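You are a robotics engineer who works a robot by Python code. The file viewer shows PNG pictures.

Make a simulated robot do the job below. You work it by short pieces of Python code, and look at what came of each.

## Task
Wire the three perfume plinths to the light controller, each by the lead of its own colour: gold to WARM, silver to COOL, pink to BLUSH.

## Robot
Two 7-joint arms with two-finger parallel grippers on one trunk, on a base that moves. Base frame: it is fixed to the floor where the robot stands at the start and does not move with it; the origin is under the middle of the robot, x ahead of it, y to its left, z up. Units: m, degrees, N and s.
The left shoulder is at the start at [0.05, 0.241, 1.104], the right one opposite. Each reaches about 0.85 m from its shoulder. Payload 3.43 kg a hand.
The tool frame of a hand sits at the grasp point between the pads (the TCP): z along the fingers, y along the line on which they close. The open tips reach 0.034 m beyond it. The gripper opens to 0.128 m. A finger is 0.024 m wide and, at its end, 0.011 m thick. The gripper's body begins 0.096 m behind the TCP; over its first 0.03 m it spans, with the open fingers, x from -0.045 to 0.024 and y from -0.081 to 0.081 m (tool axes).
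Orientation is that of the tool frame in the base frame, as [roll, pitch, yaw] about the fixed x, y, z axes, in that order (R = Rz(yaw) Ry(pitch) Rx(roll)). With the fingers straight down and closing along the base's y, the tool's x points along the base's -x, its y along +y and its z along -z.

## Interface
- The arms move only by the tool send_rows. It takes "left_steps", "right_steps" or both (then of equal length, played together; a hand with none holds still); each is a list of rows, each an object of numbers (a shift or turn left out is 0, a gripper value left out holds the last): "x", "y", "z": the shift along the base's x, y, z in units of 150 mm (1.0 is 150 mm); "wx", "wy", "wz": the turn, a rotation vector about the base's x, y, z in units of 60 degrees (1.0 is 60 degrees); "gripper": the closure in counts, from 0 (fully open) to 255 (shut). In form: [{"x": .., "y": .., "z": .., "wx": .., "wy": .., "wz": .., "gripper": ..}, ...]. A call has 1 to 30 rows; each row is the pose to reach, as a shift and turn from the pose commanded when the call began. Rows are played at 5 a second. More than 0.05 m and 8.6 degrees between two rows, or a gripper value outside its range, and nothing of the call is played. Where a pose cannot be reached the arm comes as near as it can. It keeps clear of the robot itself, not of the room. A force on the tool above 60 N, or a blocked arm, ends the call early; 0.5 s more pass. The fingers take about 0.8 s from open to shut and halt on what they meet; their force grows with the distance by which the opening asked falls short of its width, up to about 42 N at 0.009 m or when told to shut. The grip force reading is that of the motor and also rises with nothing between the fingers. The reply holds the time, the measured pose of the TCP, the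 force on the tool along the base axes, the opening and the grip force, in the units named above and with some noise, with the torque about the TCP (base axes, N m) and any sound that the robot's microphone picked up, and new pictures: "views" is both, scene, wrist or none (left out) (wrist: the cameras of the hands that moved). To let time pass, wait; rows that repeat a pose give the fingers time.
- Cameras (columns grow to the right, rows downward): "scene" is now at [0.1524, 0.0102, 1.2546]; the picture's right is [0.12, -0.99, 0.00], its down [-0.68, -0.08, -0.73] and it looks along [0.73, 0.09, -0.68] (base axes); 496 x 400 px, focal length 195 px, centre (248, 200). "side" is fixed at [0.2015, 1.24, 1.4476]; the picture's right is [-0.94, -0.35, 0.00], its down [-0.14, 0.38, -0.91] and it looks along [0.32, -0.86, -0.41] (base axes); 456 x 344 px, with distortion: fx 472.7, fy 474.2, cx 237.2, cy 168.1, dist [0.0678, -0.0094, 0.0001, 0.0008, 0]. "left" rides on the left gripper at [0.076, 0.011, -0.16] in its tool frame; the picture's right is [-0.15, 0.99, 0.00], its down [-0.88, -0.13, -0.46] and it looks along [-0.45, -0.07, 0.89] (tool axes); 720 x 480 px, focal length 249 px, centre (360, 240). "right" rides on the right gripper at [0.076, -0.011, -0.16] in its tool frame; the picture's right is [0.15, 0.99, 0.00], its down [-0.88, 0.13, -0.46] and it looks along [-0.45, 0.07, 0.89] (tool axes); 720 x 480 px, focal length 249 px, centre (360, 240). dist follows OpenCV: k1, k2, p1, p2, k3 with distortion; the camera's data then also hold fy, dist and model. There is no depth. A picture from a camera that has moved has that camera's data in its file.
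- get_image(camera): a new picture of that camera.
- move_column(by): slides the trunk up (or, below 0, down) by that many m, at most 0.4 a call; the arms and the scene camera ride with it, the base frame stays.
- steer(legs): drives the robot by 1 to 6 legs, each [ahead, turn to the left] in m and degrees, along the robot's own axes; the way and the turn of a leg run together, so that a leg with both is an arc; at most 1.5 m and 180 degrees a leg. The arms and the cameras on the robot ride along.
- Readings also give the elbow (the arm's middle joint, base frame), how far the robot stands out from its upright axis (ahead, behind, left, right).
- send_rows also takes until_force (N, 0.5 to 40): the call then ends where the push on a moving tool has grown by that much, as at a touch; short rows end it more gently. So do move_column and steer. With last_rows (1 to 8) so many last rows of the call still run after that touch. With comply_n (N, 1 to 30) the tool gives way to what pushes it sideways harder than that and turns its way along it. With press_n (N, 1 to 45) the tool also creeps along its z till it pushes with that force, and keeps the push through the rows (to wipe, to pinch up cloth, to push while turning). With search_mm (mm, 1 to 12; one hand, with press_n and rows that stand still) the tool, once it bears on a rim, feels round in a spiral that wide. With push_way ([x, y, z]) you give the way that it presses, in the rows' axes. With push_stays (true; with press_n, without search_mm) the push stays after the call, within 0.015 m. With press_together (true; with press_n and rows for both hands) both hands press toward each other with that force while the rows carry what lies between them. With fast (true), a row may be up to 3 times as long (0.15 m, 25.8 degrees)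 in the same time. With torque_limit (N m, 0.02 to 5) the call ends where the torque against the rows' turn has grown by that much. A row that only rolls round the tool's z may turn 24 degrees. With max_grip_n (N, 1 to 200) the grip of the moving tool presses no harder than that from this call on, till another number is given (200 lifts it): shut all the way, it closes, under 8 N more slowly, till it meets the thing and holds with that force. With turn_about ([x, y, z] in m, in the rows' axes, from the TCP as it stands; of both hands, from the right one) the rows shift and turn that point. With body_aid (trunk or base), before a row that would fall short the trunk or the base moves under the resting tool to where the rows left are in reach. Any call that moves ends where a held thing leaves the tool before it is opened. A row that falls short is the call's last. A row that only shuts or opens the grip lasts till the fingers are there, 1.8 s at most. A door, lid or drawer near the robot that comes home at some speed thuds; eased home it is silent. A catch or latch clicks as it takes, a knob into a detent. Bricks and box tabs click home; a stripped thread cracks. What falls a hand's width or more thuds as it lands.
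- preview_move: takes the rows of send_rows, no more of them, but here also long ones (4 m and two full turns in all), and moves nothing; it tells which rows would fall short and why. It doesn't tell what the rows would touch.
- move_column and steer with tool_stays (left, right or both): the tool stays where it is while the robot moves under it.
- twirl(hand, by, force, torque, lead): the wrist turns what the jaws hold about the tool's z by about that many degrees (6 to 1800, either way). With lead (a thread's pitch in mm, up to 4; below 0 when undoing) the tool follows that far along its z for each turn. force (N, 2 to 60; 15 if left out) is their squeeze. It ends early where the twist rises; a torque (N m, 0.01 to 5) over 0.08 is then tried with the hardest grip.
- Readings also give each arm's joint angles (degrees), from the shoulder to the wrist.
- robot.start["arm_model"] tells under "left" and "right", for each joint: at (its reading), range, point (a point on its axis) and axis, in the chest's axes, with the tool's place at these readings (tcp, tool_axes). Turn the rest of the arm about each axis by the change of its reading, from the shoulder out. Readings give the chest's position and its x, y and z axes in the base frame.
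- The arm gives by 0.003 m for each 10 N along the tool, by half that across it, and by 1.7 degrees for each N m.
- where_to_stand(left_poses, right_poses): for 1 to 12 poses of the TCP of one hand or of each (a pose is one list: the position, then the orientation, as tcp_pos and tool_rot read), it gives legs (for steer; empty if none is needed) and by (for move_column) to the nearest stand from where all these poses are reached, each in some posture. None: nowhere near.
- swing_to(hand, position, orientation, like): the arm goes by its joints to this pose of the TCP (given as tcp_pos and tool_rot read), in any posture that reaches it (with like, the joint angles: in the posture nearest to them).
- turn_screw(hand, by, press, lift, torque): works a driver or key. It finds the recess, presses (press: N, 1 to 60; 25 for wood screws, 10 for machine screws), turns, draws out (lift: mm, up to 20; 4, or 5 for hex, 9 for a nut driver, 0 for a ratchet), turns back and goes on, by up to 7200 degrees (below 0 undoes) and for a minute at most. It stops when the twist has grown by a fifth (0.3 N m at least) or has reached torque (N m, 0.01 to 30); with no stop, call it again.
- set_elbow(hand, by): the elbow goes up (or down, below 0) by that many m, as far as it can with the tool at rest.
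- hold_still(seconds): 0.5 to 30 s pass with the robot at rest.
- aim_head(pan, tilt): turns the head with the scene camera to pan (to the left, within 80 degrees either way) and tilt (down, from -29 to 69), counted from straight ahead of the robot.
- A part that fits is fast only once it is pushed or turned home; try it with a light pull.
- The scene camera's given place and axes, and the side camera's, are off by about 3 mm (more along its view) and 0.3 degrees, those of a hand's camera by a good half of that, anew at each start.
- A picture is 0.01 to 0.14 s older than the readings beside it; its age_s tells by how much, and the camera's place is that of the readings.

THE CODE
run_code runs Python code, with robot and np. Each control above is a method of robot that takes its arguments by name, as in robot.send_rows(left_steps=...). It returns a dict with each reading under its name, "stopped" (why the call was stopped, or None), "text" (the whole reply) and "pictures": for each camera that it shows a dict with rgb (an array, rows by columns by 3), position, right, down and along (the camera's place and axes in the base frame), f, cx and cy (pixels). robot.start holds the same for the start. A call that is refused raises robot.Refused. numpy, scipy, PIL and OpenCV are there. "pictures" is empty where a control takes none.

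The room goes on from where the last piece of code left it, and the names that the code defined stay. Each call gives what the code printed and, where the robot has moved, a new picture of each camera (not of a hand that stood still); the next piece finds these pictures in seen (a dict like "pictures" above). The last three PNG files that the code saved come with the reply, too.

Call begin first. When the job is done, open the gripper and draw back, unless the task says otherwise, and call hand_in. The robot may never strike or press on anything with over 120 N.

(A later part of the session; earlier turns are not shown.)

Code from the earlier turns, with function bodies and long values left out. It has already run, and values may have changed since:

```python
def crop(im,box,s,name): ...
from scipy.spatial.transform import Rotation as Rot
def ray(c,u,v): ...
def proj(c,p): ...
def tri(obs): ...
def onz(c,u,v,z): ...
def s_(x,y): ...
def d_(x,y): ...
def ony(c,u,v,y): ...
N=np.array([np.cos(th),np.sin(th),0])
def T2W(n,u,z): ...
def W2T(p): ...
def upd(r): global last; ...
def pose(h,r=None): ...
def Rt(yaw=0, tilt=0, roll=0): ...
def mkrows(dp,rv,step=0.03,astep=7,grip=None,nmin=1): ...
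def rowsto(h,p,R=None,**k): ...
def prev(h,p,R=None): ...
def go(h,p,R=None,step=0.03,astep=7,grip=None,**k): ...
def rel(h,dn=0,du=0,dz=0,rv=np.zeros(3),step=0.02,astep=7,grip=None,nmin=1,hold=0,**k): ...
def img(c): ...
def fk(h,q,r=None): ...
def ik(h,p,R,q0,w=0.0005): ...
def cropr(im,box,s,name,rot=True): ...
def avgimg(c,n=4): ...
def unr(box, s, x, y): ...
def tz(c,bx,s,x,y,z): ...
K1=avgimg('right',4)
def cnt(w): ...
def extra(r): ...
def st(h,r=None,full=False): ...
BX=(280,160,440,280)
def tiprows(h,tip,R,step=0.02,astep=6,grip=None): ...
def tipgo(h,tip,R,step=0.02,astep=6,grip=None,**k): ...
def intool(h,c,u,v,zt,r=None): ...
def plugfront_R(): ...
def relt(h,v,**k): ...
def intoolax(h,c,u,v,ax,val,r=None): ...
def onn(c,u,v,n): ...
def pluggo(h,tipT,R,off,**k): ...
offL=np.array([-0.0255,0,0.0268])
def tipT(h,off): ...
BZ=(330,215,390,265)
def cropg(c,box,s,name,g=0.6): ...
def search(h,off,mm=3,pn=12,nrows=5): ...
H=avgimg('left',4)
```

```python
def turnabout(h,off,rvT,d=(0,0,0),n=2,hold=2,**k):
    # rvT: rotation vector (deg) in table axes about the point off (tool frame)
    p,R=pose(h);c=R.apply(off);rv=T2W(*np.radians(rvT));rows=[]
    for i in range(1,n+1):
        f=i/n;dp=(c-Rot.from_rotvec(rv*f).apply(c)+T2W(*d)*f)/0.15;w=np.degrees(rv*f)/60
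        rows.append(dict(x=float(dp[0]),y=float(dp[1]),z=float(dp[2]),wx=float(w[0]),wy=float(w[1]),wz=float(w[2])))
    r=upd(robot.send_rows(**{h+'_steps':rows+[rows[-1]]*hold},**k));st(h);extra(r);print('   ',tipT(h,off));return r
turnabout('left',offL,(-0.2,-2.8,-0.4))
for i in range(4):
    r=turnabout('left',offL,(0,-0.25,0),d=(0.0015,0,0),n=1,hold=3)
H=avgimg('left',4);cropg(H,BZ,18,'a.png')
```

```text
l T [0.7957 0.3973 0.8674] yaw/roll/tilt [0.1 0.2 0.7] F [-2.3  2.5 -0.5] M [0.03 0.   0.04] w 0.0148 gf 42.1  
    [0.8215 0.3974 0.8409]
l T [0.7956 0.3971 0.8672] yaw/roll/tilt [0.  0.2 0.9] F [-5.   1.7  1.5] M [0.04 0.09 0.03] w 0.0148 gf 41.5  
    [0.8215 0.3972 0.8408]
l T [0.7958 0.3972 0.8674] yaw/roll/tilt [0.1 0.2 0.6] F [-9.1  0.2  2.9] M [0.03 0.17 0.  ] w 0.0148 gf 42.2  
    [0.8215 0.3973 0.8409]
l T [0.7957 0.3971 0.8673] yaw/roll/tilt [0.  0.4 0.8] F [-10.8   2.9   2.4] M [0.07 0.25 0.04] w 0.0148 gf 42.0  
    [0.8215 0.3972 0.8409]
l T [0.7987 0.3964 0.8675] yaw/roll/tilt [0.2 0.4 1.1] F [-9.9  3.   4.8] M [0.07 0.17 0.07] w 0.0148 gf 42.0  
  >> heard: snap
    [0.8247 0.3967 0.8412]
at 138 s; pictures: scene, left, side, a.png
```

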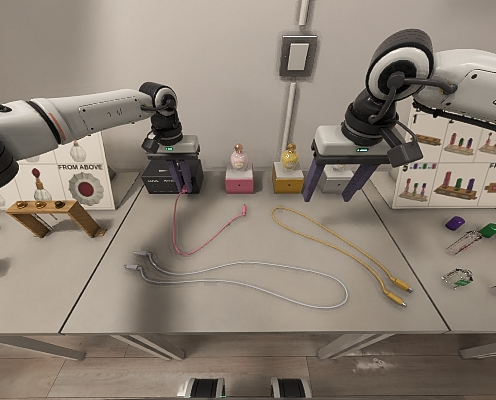

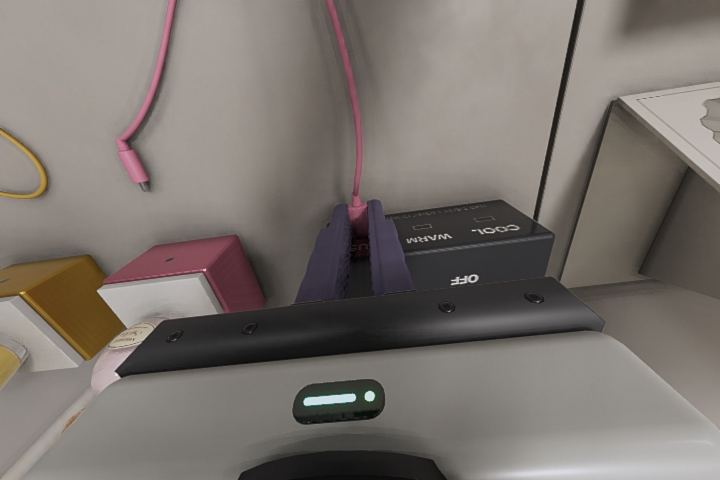

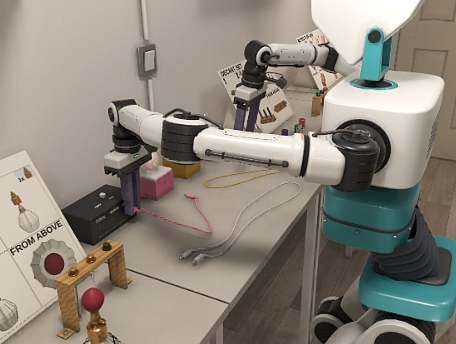

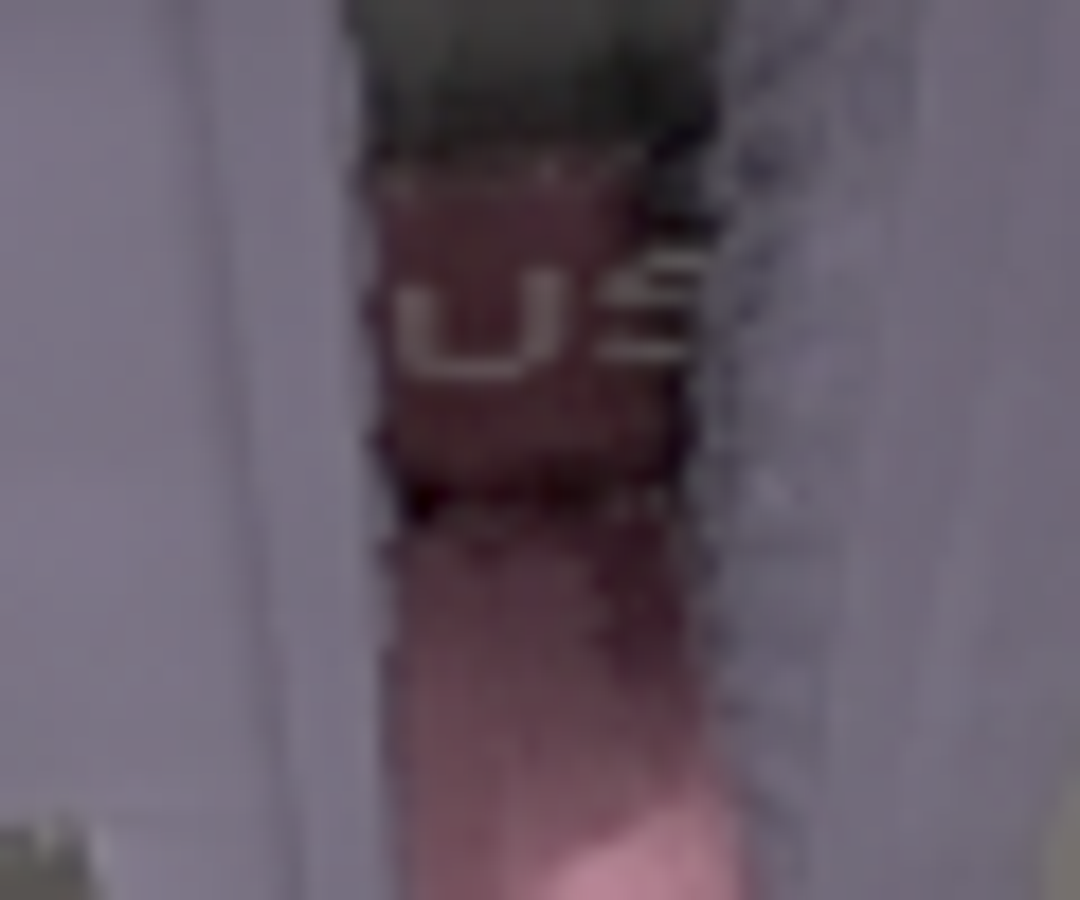

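```python
r=turnabout('left',offL,(0,-0.2,0),d=(0.0015,0.0005,0.001),n=1,hold=3)
r=turnabout('left',offL,(0,0.5,0),d=(-0.005,0.0005,0.0005),n=2,hold=3)
r=turnabout('left',offL,(0,0.2,0),d=(-0.0015,0.0,0.0),n=1,hold=3)
H=avgimg('left',4);cropg(H,BZ,18,'a.png')
```

```text
l T [0.8001 0.3978 0.8666] yaw/roll/tilt [-0.  -0.1  1.3] F [-11.2  -0.2   1.8] M [-0.04  0.28 -0.02] w 0.0148 gf 41.2  
    [0.8262 0.3978 0.8404]
l T [0.7999 0.3979 0.8665] yaw/roll/tilt [-0.1 -0.1  1.9] F [-0.1 -2.6 -0.8] M [-0.02  0.04 -0.02] w 0.0148 gf 42.4  
    [0.8263 0.3978 0.8406]
l T [0.8    0.3978 0.8665] yaw/roll/tilt [-0.1  0.1  1.7] F [ 3.9 -2.4 -3.6] M [-0.06 -0.1  -0.07] w 0.0148 gf 42.7  
    [0.8263 0.3978 0.8405]
at 140 s; pictures: scene, side, a.png
```

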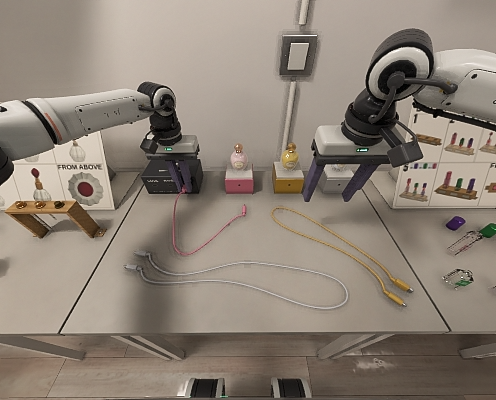

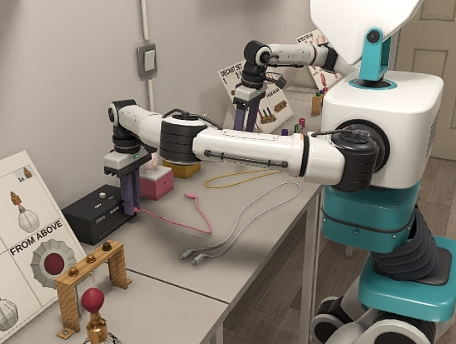

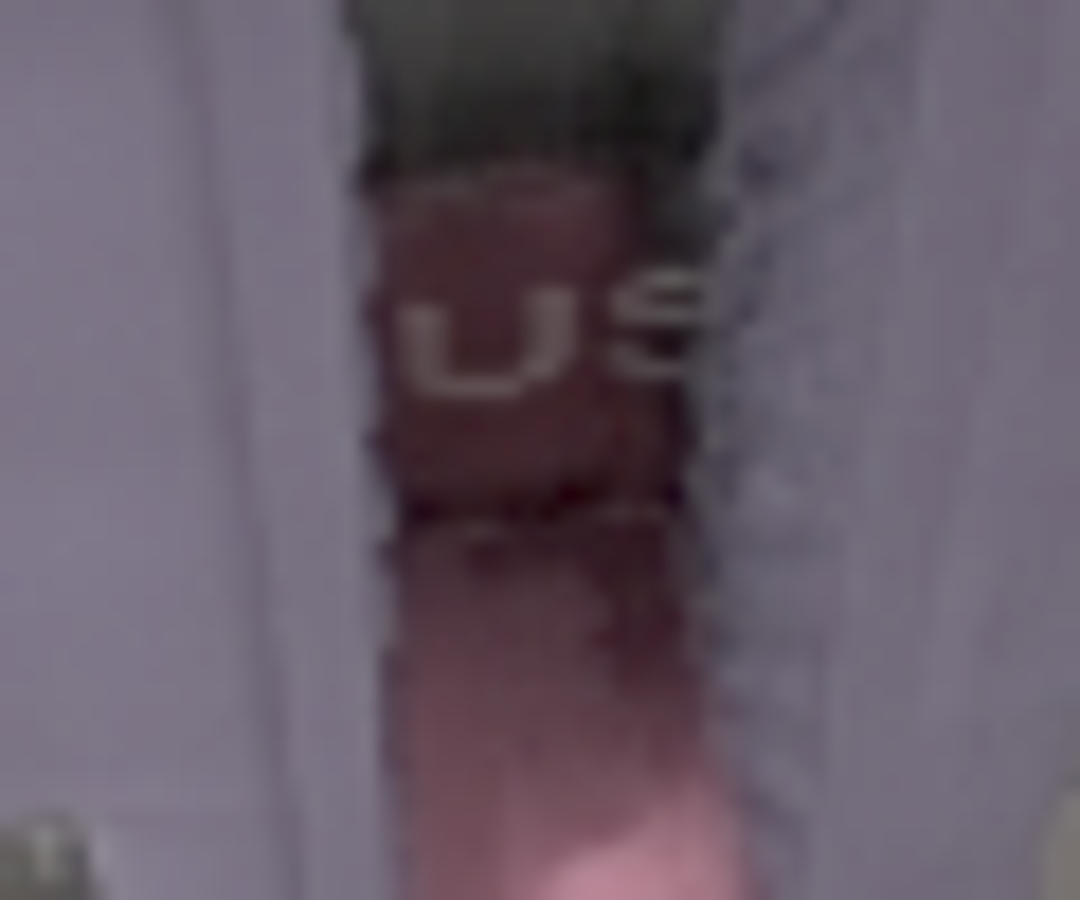

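```python
r=turnabout('left',offL,(0,0,0),d=(0.002,-0.001,-0.001),n=1,hold=2)
rel('left',grip=cnt(0.026),hold=3)
rel('left',dn=-0.004,step=0.004)
rel('left',dz=0.07,step=0.012)
go('left',T2W(0.76,0.40,0.93),Rt(0,15))
H=avgimg('left',3);cropg(H,(240,120,480,300),5,'a.png',0.8)
```

```text
l T [0.8001 0.3977 0.8666] yaw/roll/tilt [-0.1  0.2  1.3] F [ 0.5 -0.   0.5] M [-0.06  0.   -0.01] w 0.0148 gf 42.2  
    [0.8262 0.3978 0.8404]
l T [0.8008 0.3971 0.8645] yaw/roll/tilt [-0.1  0.2  1.3] F [ 1.1 -0.1 -0.2] M [0.01 0.01 0.  ] w 0.0257 gf 0.0  
l T [0.7968 0.3981 0.8664] yaw/roll/tilt [-0.1  0.2  1.3] F [-0.4  0.1  0.6] M [-0.02 -0.04 -0.01] w 0.0257 gf 0.1  
l T [0.795  0.3969 0.9376] yaw/roll/tilt [-0.1  0.2  1.3] F [-0.1 -0.2  0.1] M [-0.03 -0.    0.01] w 0.0257 gf 0.1  
l T [0.7617 0.3989 0.929 ] yaw/roll/tilt [ 0.3 -0.1 15.4] F [-0.7  0.3 -0.7] M [-0.01 -0.02  0.01] w 0.0257 gf 0.2
at 146 s; pictures: scene, left, side, a.png
```

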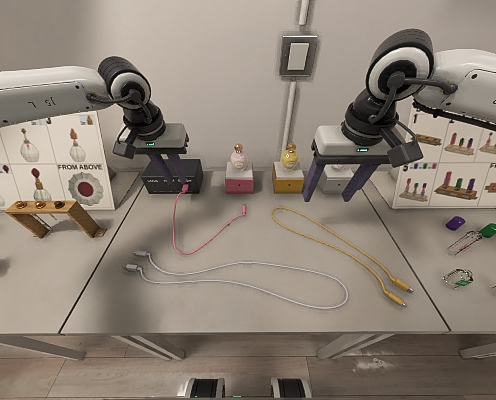

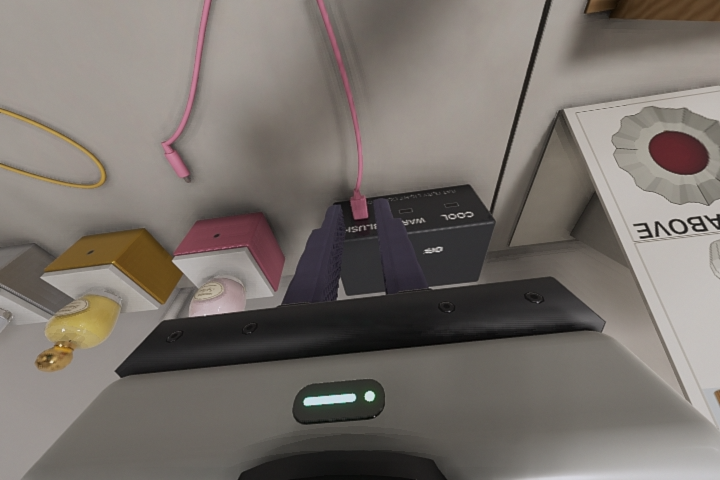

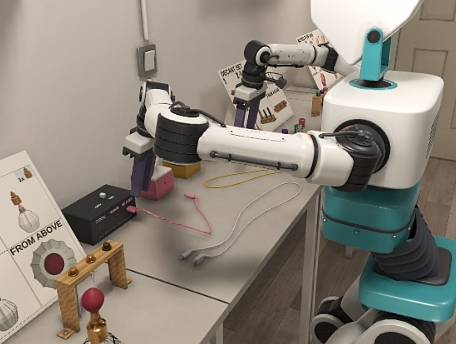

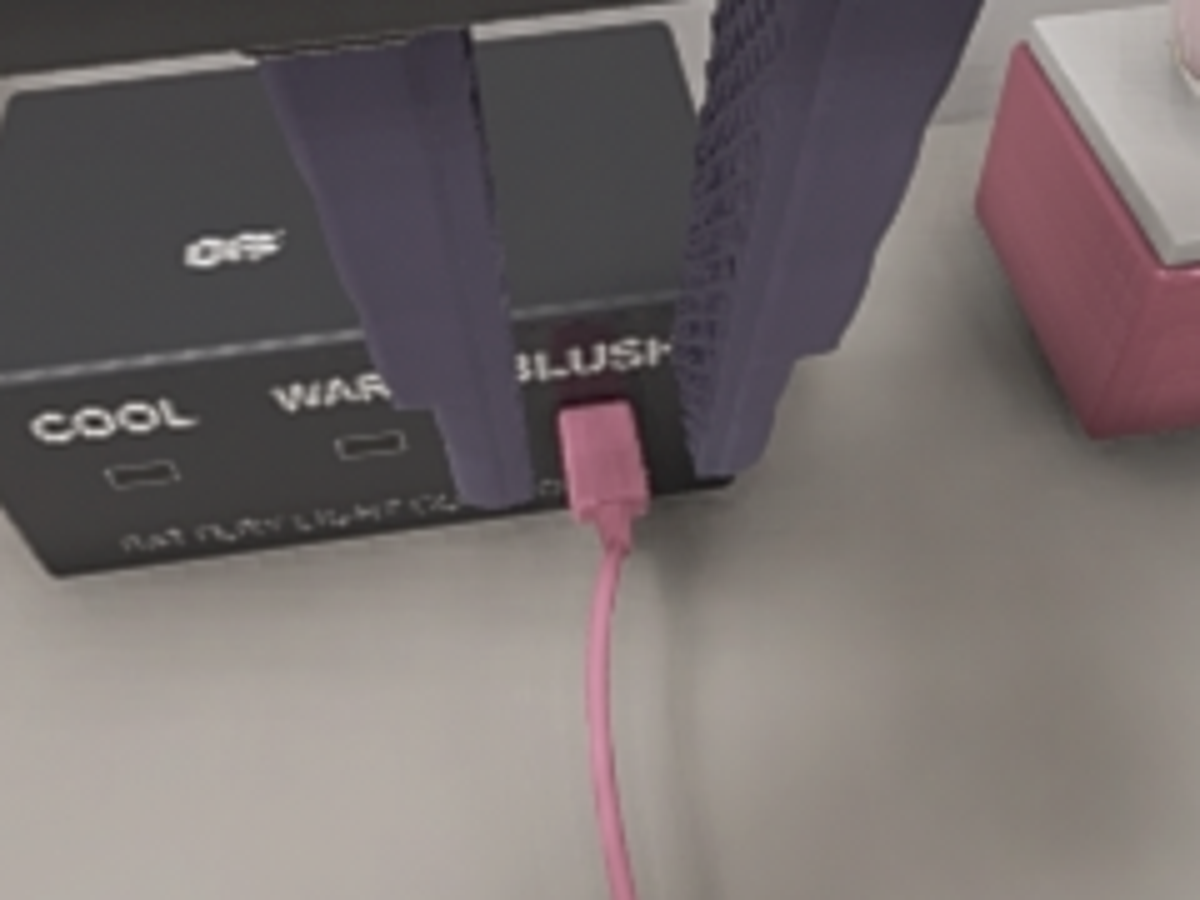

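```python
go('left',T2W(0.66,0.46,0.98),Rt(0,10))
r=upd(robot.steer(legs=[[0.035,0]]));x,y,h=r['robot x, y, heading'];print(W2T([x,y,0]),h);extra(r)
print(W2T(onz(r['pictures']['scene'],244,211,0.806)))
cropr(r['pictures']['scene']['rgb'],(100,130,420,330),4,'b.png',rot=False)
print(prev('right',T2W(0.805,0.229,0.868),Rt(0,4)))
go('right',T2W(0.73,0.20,0.95),Rt(0,4),grip=cnt(0.035))
go('right',T2W(0.735,0.205,0.875),Rt(0,4))
H=avgimg('right',3);cropr(H['rgb'],BX,7,'a.png')
```

```text
l T [0.6583 0.4628 0.9795] yaw/roll/tilt [-0.3 -0.1 10. ] F [-0.3 -0.1  0. ] M [ 0.01  0.02 -0.01] w 0.0257 gf 0.1  
[0.2245 0.2011 0.    ] -6.6
[0.7723 0.213  0.806 ]
every row is in reach
r T [0.7317 0.1998 0.947 ] yaw/roll/tilt [-0.1 -0.2  3.6] F [-0.  -0.7  1.3] M [ 0.02 -0.01 -0.02] w 0.0378 gf 0.1  
r T [0.7361 0.2064 0.8753] yaw/roll/tilt [0.4 0.  4.2] F [-1.7  0.5 -0.4] M [-0.03 -0.03  0.02] w 0.0347 gf 0.1
at 151 s; pictures: scene, right, left, side, b.png, a.png
```

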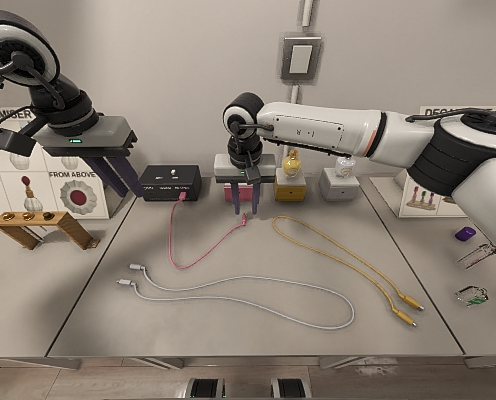

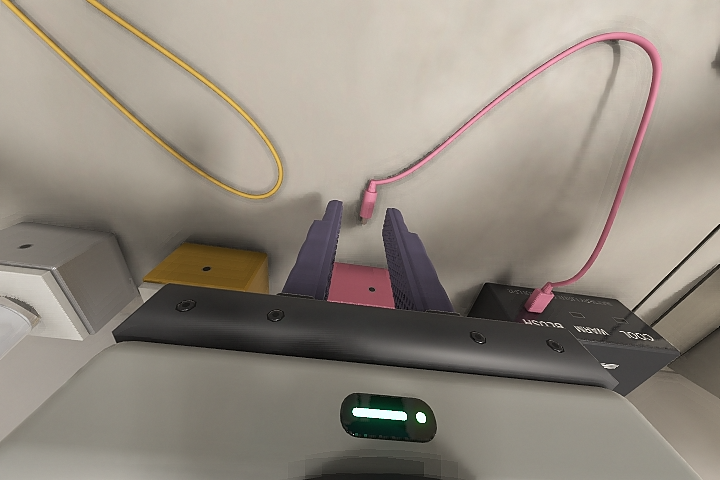

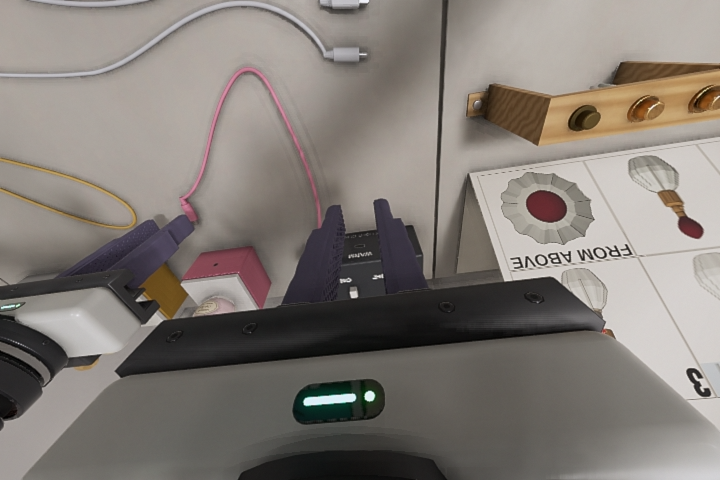

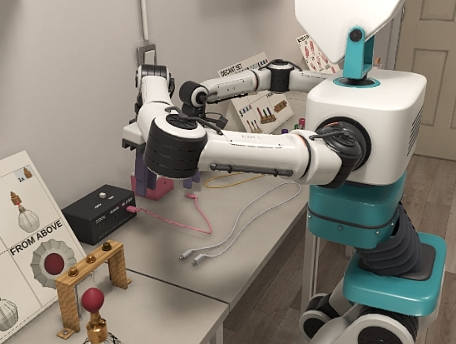

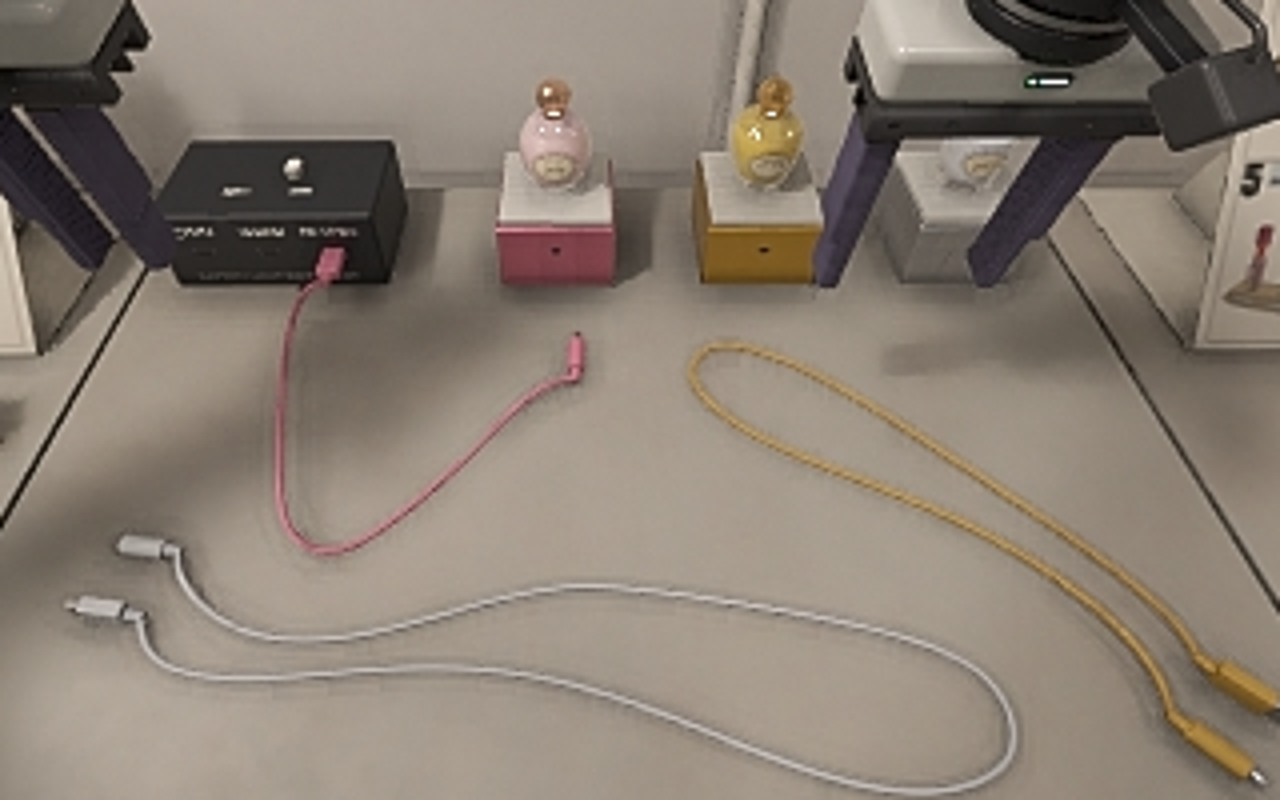

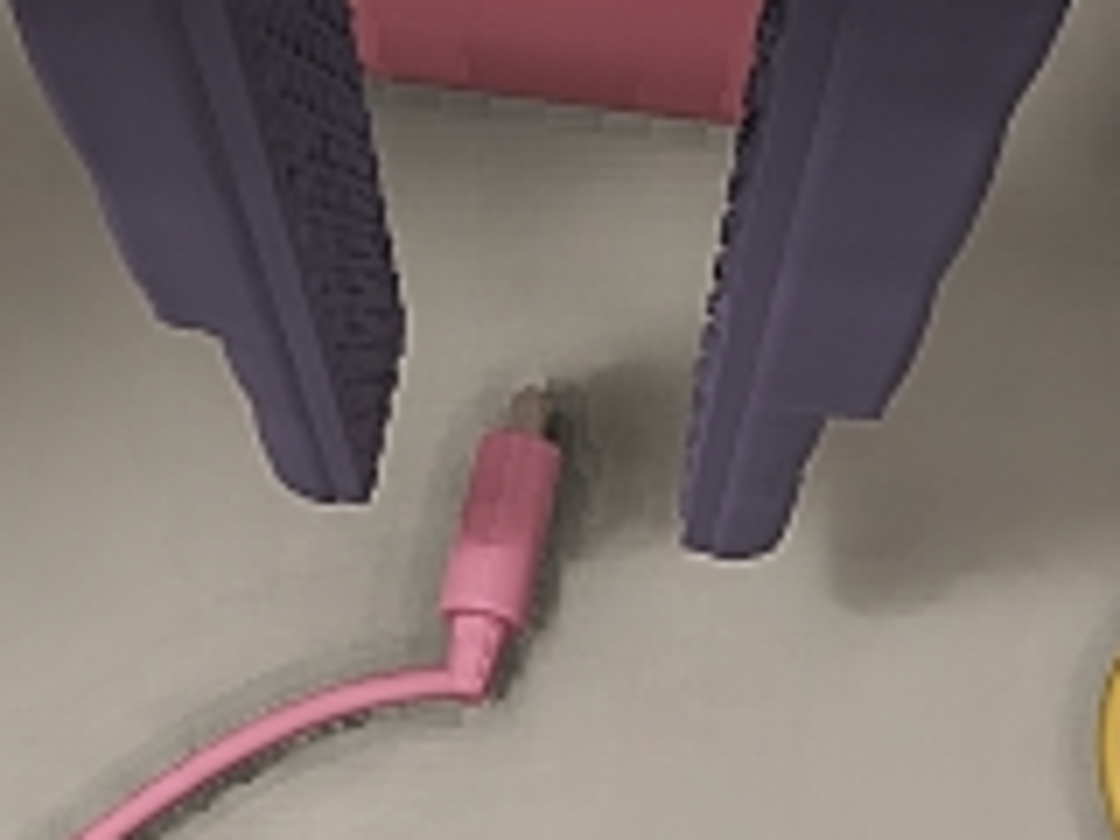

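```python
a=tz(H,BX,7,520,447,0.806);b=tz(H,BX,7,483,622,0.806);t=tz(H,BX,7,535,385,0.806);print(a,b,t)
yaw=np.degrees(np.arctan2(a[1]-b[1],a[0]-b[0]));print(yaw,np.linalg.norm(a-b))
def darkblob(c,u,v,r=7):
    g=c['rgb'].astype(float).max(2);u0,v0=int(round(u)),int(round(v))
    w=g[v0-r:v0+r+1,u0-r:u0+r+1];bg=np.median(np.r_[w[0],w[-1],w[:,0],w[:,-1]])
    m=np.clip((bg-w)/(bg-w.min())-0.3,0,None);yy,xx=np.mgrid[v0-r:v0+r+1,u0-r:u0+r+1]
    return (m*xx).sum()/m.sum()+0.5,(m*yy).sum()/m.sum()+0.5
pk=[(K1,*darkblob(K1,381,256)),(H,*darkblob(H,372,289))];print([x[1:] for x in pk],W2T(tri(pk)[0]),[onn(*x,0.818) for x in pk])
gd=(H,*darkblob(H,206,269));sv=[(H,*darkblob(H,25,246,9)),(K1,*darkblob(K1,27,212,9))];print(onn(*gd,0.818),[onn(*x,0.818) for x in sv])
ax=np.array([np.cos(np.radians(yaw)),np.sin(np.radians(yaw))])
c=a[:2]-ax*0.0168+np.array([0,-0.0015])
R=Rt(yaw,3)
tipgo('right',T2W(c[0],c[1],0.82),R,step=0.01,grip=cnt(0.03))
tipgo('right',T2W(c[0],c[1],0.8015),R,step=0.004,until_force=3)
H=avgimg('right',3);cropr(H['rgb'],BX,7,'a.png')
```

```text
[0.7533 0.2135 0.806 ] [0.7271 0.2142 0.806 ] [0.7635 0.213  0.806 ]
-1.5304391820147962 0.026209349476856537
[(np.float64(381.34164119445103), np.float64(255.9422760404421)), (np.float64(371.9481964696853), np.float64(289.5199539524175))] [0.8191 0.2305 0.8374] [array([0.818 , 0.2303, 0.8383]), array([0.818 , 0.2303, 0.8386])]
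[0.818  0.0677 0.8382] [array([ 0.818 , -0.0949,  0.8379]), array([ 0.818 , -0.095 ,  0.8386])]
r T [0.7315 0.2135 0.8547] yaw/roll/tilt [-1.8 -0.   3.3] F [0.3 0.1 0.1] M [-0.01  0.02  0.  ] w 0.0297 gf 0.1  
    tip [0.7335 0.2134 0.8208]
r T [0.7358 0.2113 0.8369] yaw/roll/tilt [-1.7 -0.1  2.7] F [-0.4 -0.8 -0.8] M [ 0.01  0.01 -0.01] w 0.0297 gf 0.1  
    tip [0.7374 0.2112 0.8029]
at 154 s; pictures: scene, right, side, a.png
```

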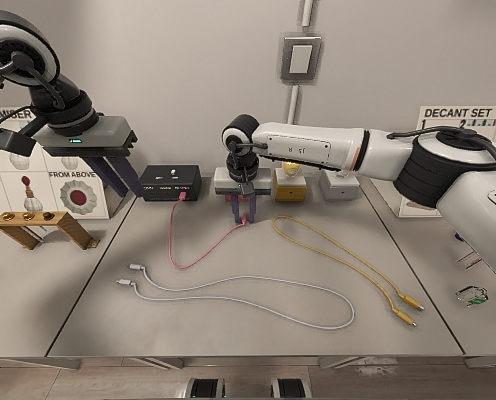

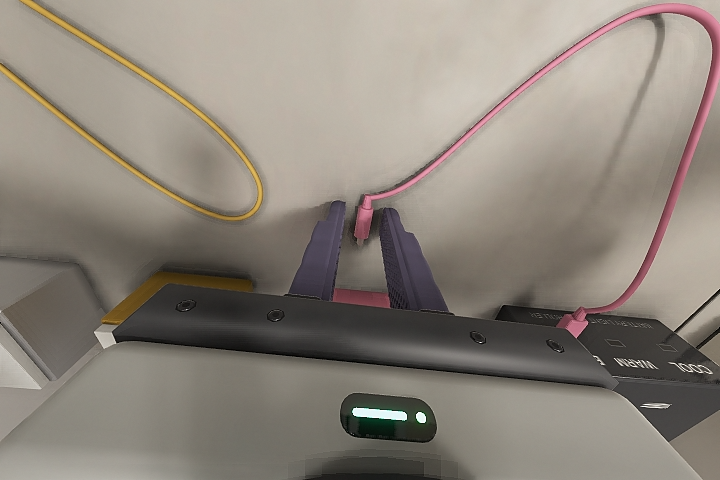

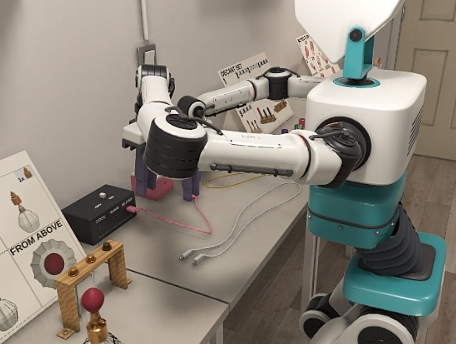

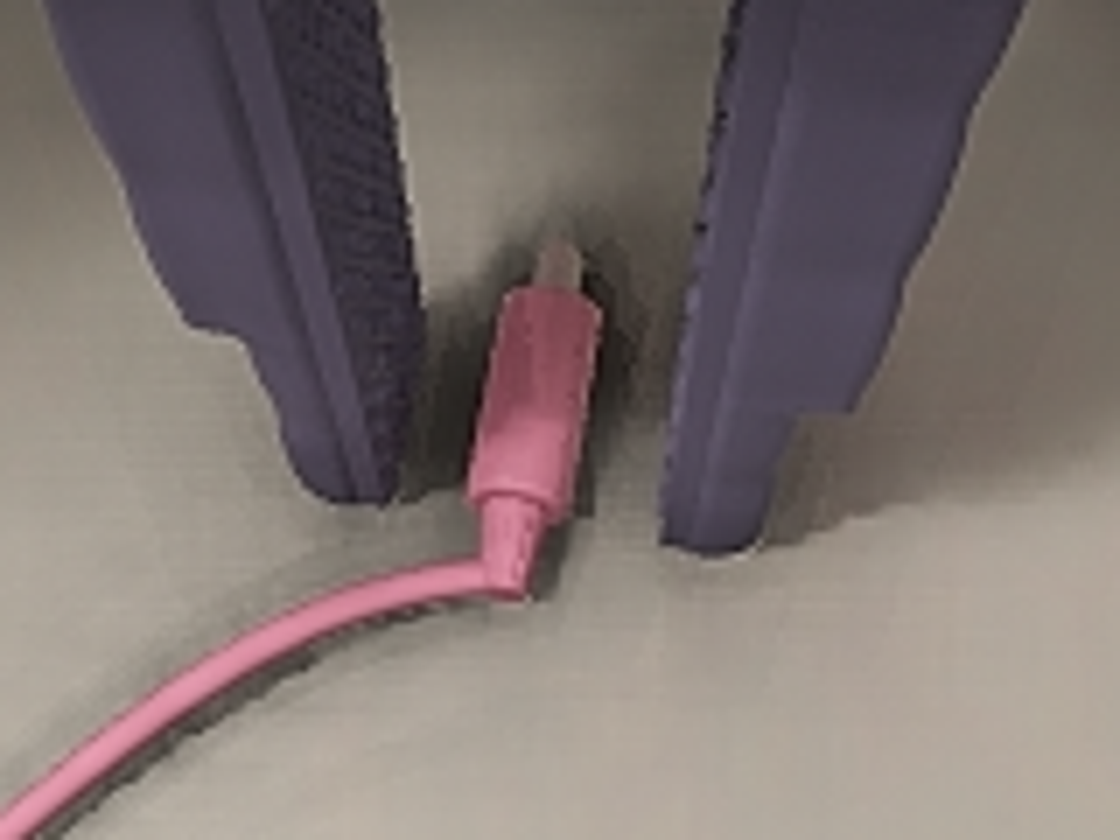

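```python
a=onz(H,*unr(BX,7,552,305),0.806);p,R=pose('right');print(R.inv().apply(a-p))
rel('right',dn=-0.001,dz=-0.002,step=0.001,until_force=2.5)
rel('right',grip=255,hold=4,max_grip_n=200)
p,R=pose('right');Rg=R;pg=p
axw=T2W(*np.r_[ (W2T(R.apply([-1,0,0]))[:2]),0]);axw/=np.linalg.norm(axw)
H=avgimg('right',3);cropr(H['rgb'],BX,7,'a.png')
rel('right',dz=0.03,step=0.01)
H1=avgimg('right',3);cropr(H1['rgb'],BX,7,'b.png')
```

```text
[-0.01714248  0.00193226  0.03173944]
r T [0.7334 0.2117 0.8343] yaw/roll/tilt [-1.7 -0.1  2.8] F [0.  0.8 0. ] M [-0.03  0.01 -0.02] w 0.0297 gf 0.0  
r T [0.7334 0.2117 0.8342] yaw/roll/tilt [-1.7 -0.1  2.8] F [ 0.   0.9 -0.3] M [-0.    0.02 -0.01] w 0.0104 gf 42.0  
r T [0.7344 0.211  0.8653] yaw/roll/tilt [-1.7 -0.1  2.7] F [-0.4  0.1  0.3] M [-0.02  0.01  0.  ] w 0.0104 gf 42.0
at 158 s; pictures: scene, right, side, a.png, b.png
```

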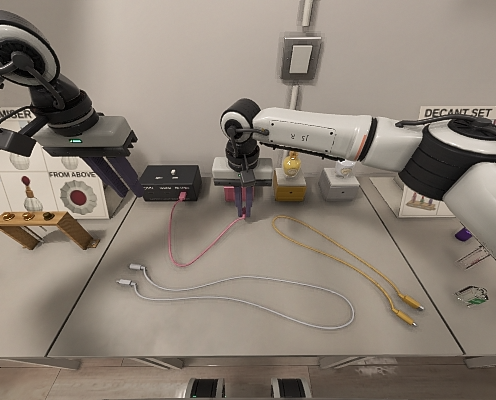

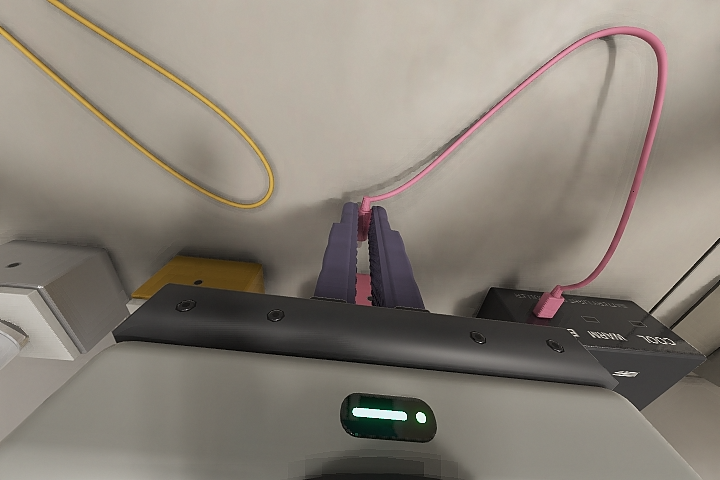

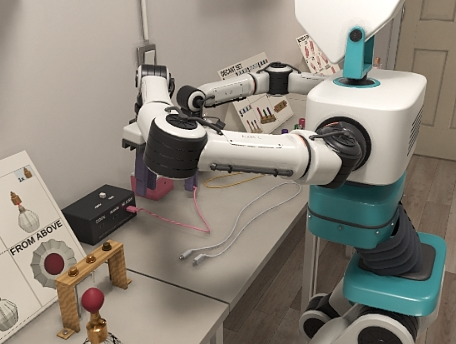

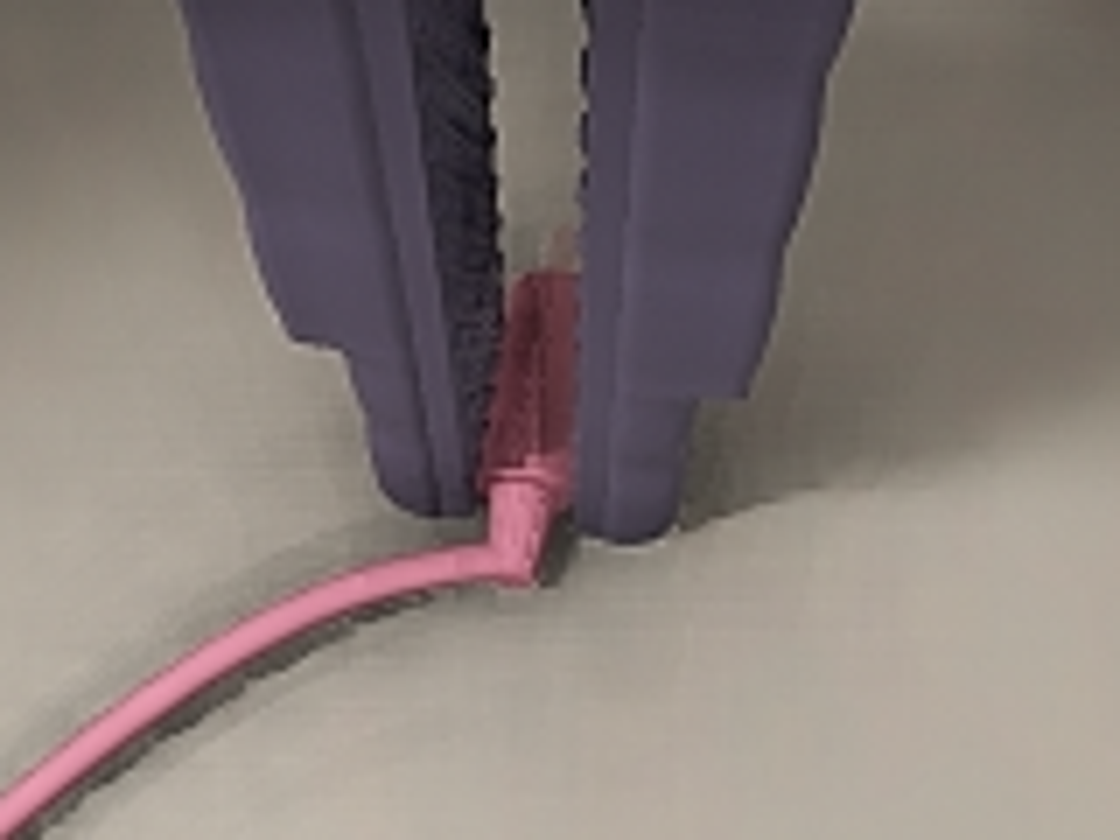

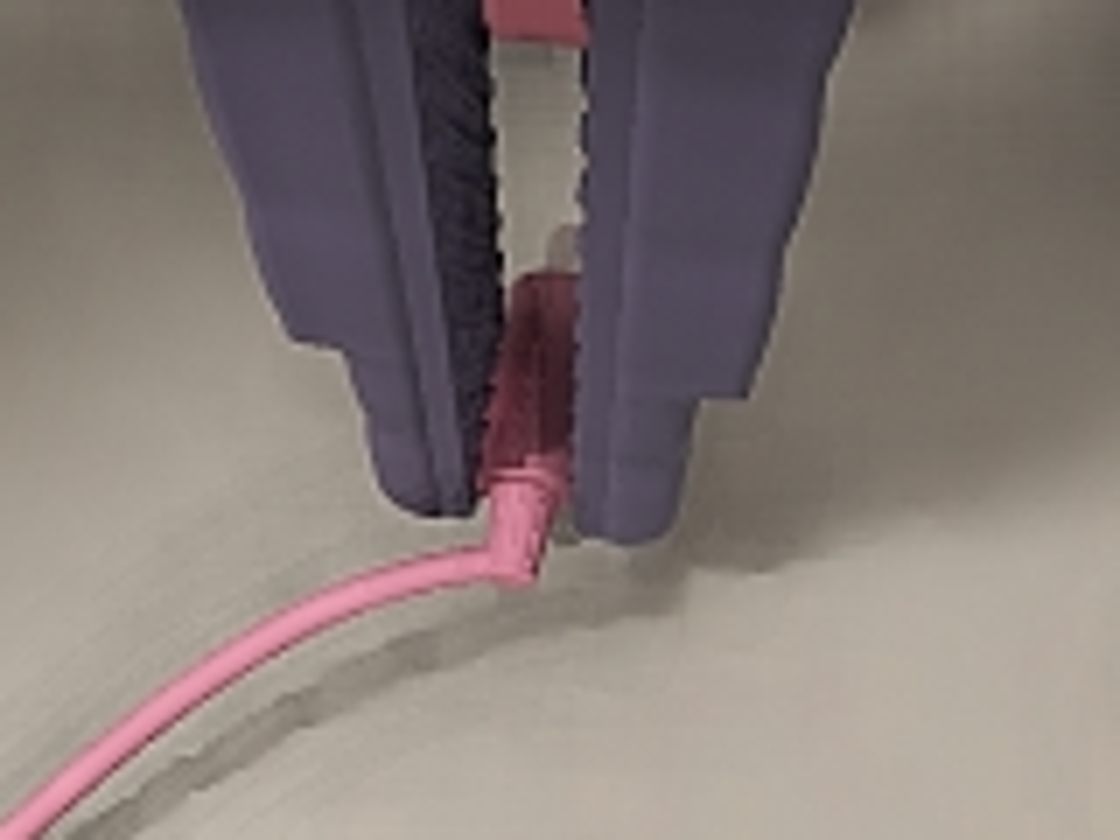

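```python
tw=onz(H,*unr(BX,7,570,226),0.8055);offR=Rg.inv().apply(tw-pg);print(offR);offR[1]=0
RB=Rt(0,2.8)
pluggo('right',(0.795,0.2285,0.8395),RB,offR,step=0.012);print(tipT('right',offR))
pluggo('right',(0.811,0.2285,0.8395),RB,offR,step=0.004,until_force=2);print(tipT('right',offR))
st('right',full=True)
H=avgimg('right',4);cropg(H,(330,220,390,270),18,'a.png',0.8)
```

```text
[-0.02904704  0.00226367  0.03015104]
r T [0.7634 0.2286 0.8677] yaw/roll/tilt [0.  0.4 2.8] F [ 1.   0.8 -0.6] M [-0.    0.01  0.02] w 0.0104 gf 41.7  
[0.7939 0.2288 0.839 ]
r T [0.782  0.2295 0.8677] yaw/roll/tilt [ 0.1 -0.1  3. ] F [-0.1  0.4 -0.5] M [0.02 0.03 0.  ] w 0.0104 gf 41.6  
[0.8126 0.2295 0.8391]
r T [0.782  0.2295 0.8677] yaw/roll/tilt [ 0.1 -0.1  3. ] F [-0.1  0.4 -0.5] M [0.02 0.03 0.  ] w 0.0104 gf 41.6  q [  91.   -2.  -92.   53.  -90.   88. -125.] elb [ 0.59 -0.01  1.11]
at 160 s; pictures: scene, right, side, a.png
```

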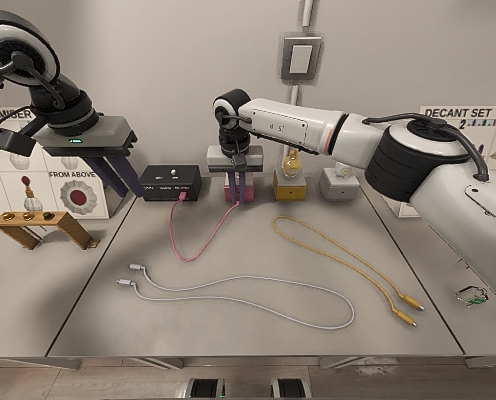

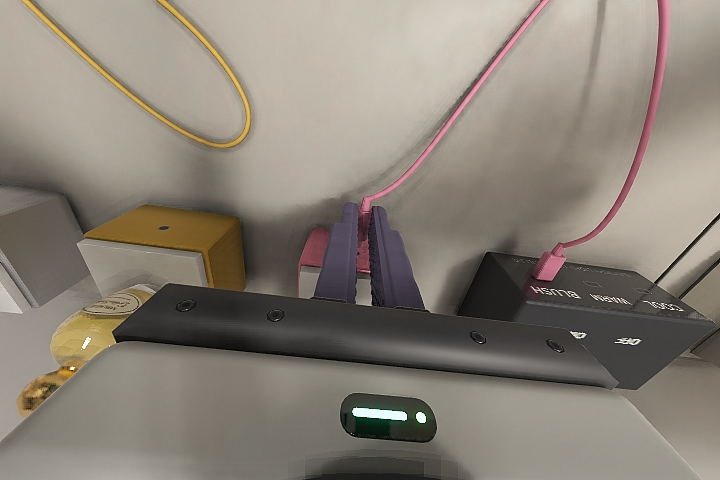

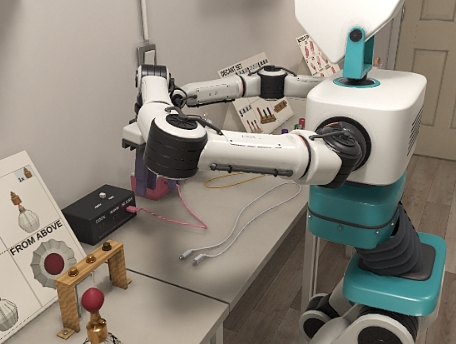

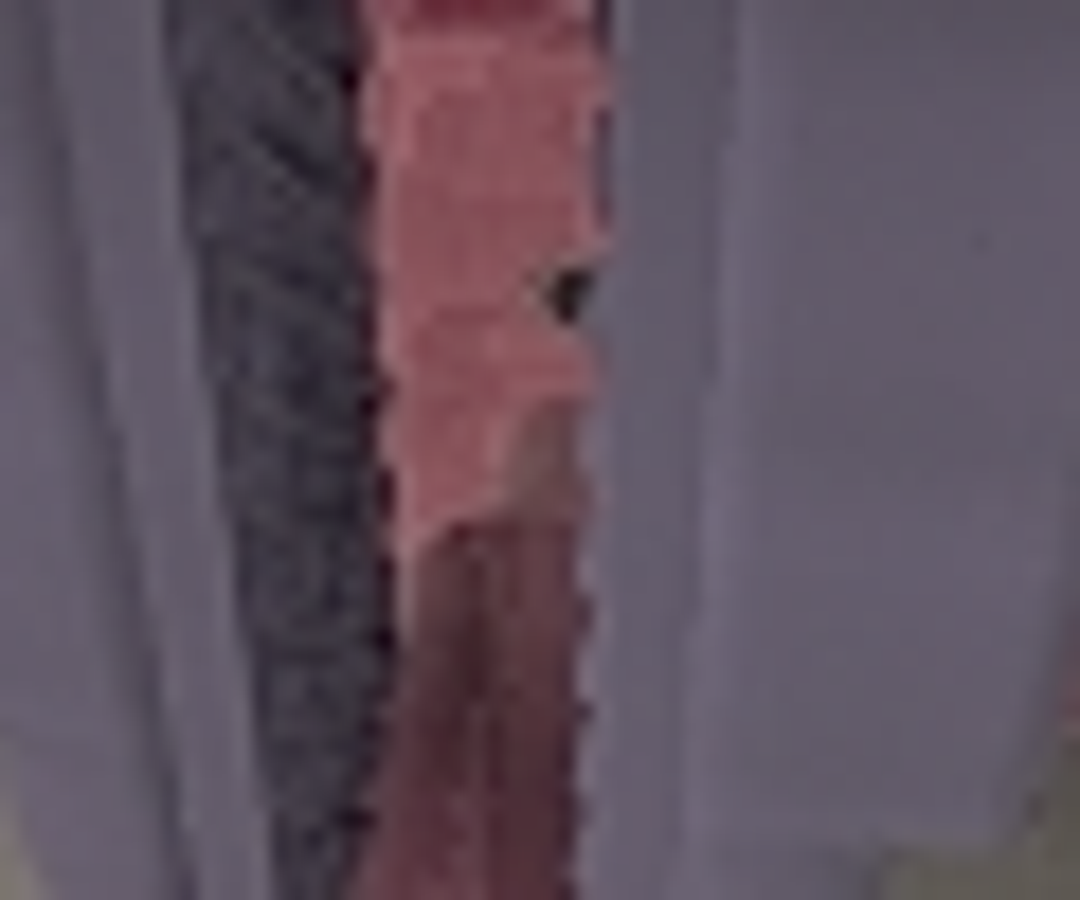

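```python
r=rel('right',dn=0.013,step=0.001,until_force=3);print(tipT('right',offR))
r=upd(robot.hold_still(seconds=0.6));st('right');print(tipT('right',offR))
H=avgimg('right',4);cropg(H,(330,220,390,270),18,'a.png',0.8)
```

```text
r T [0.7898 0.2281 0.8687] yaw/roll/tilt [-0.1 -0.3  2.9] F [ 0.3 -2.2  0.6] M [-0.08 -0.03 -0.05] w 0.0104 gf 41.6 STOP stopped in row 10 (right hand): the force on the tool changed by as much as was asked; the commanded pose now  
[0.8203 0.2279 0.8401]
r T [0.7898 0.2281 0.8687] yaw/roll/tilt [-0.1 -0.2  2.9] F [-0.  -3.3  0.2] M [-0.06  0.   -0.08] w 0.0104 gf 42.6  
[0.8203 0.228  0.8401]
at 163 s; pictures: scene, right, side, a.png
```

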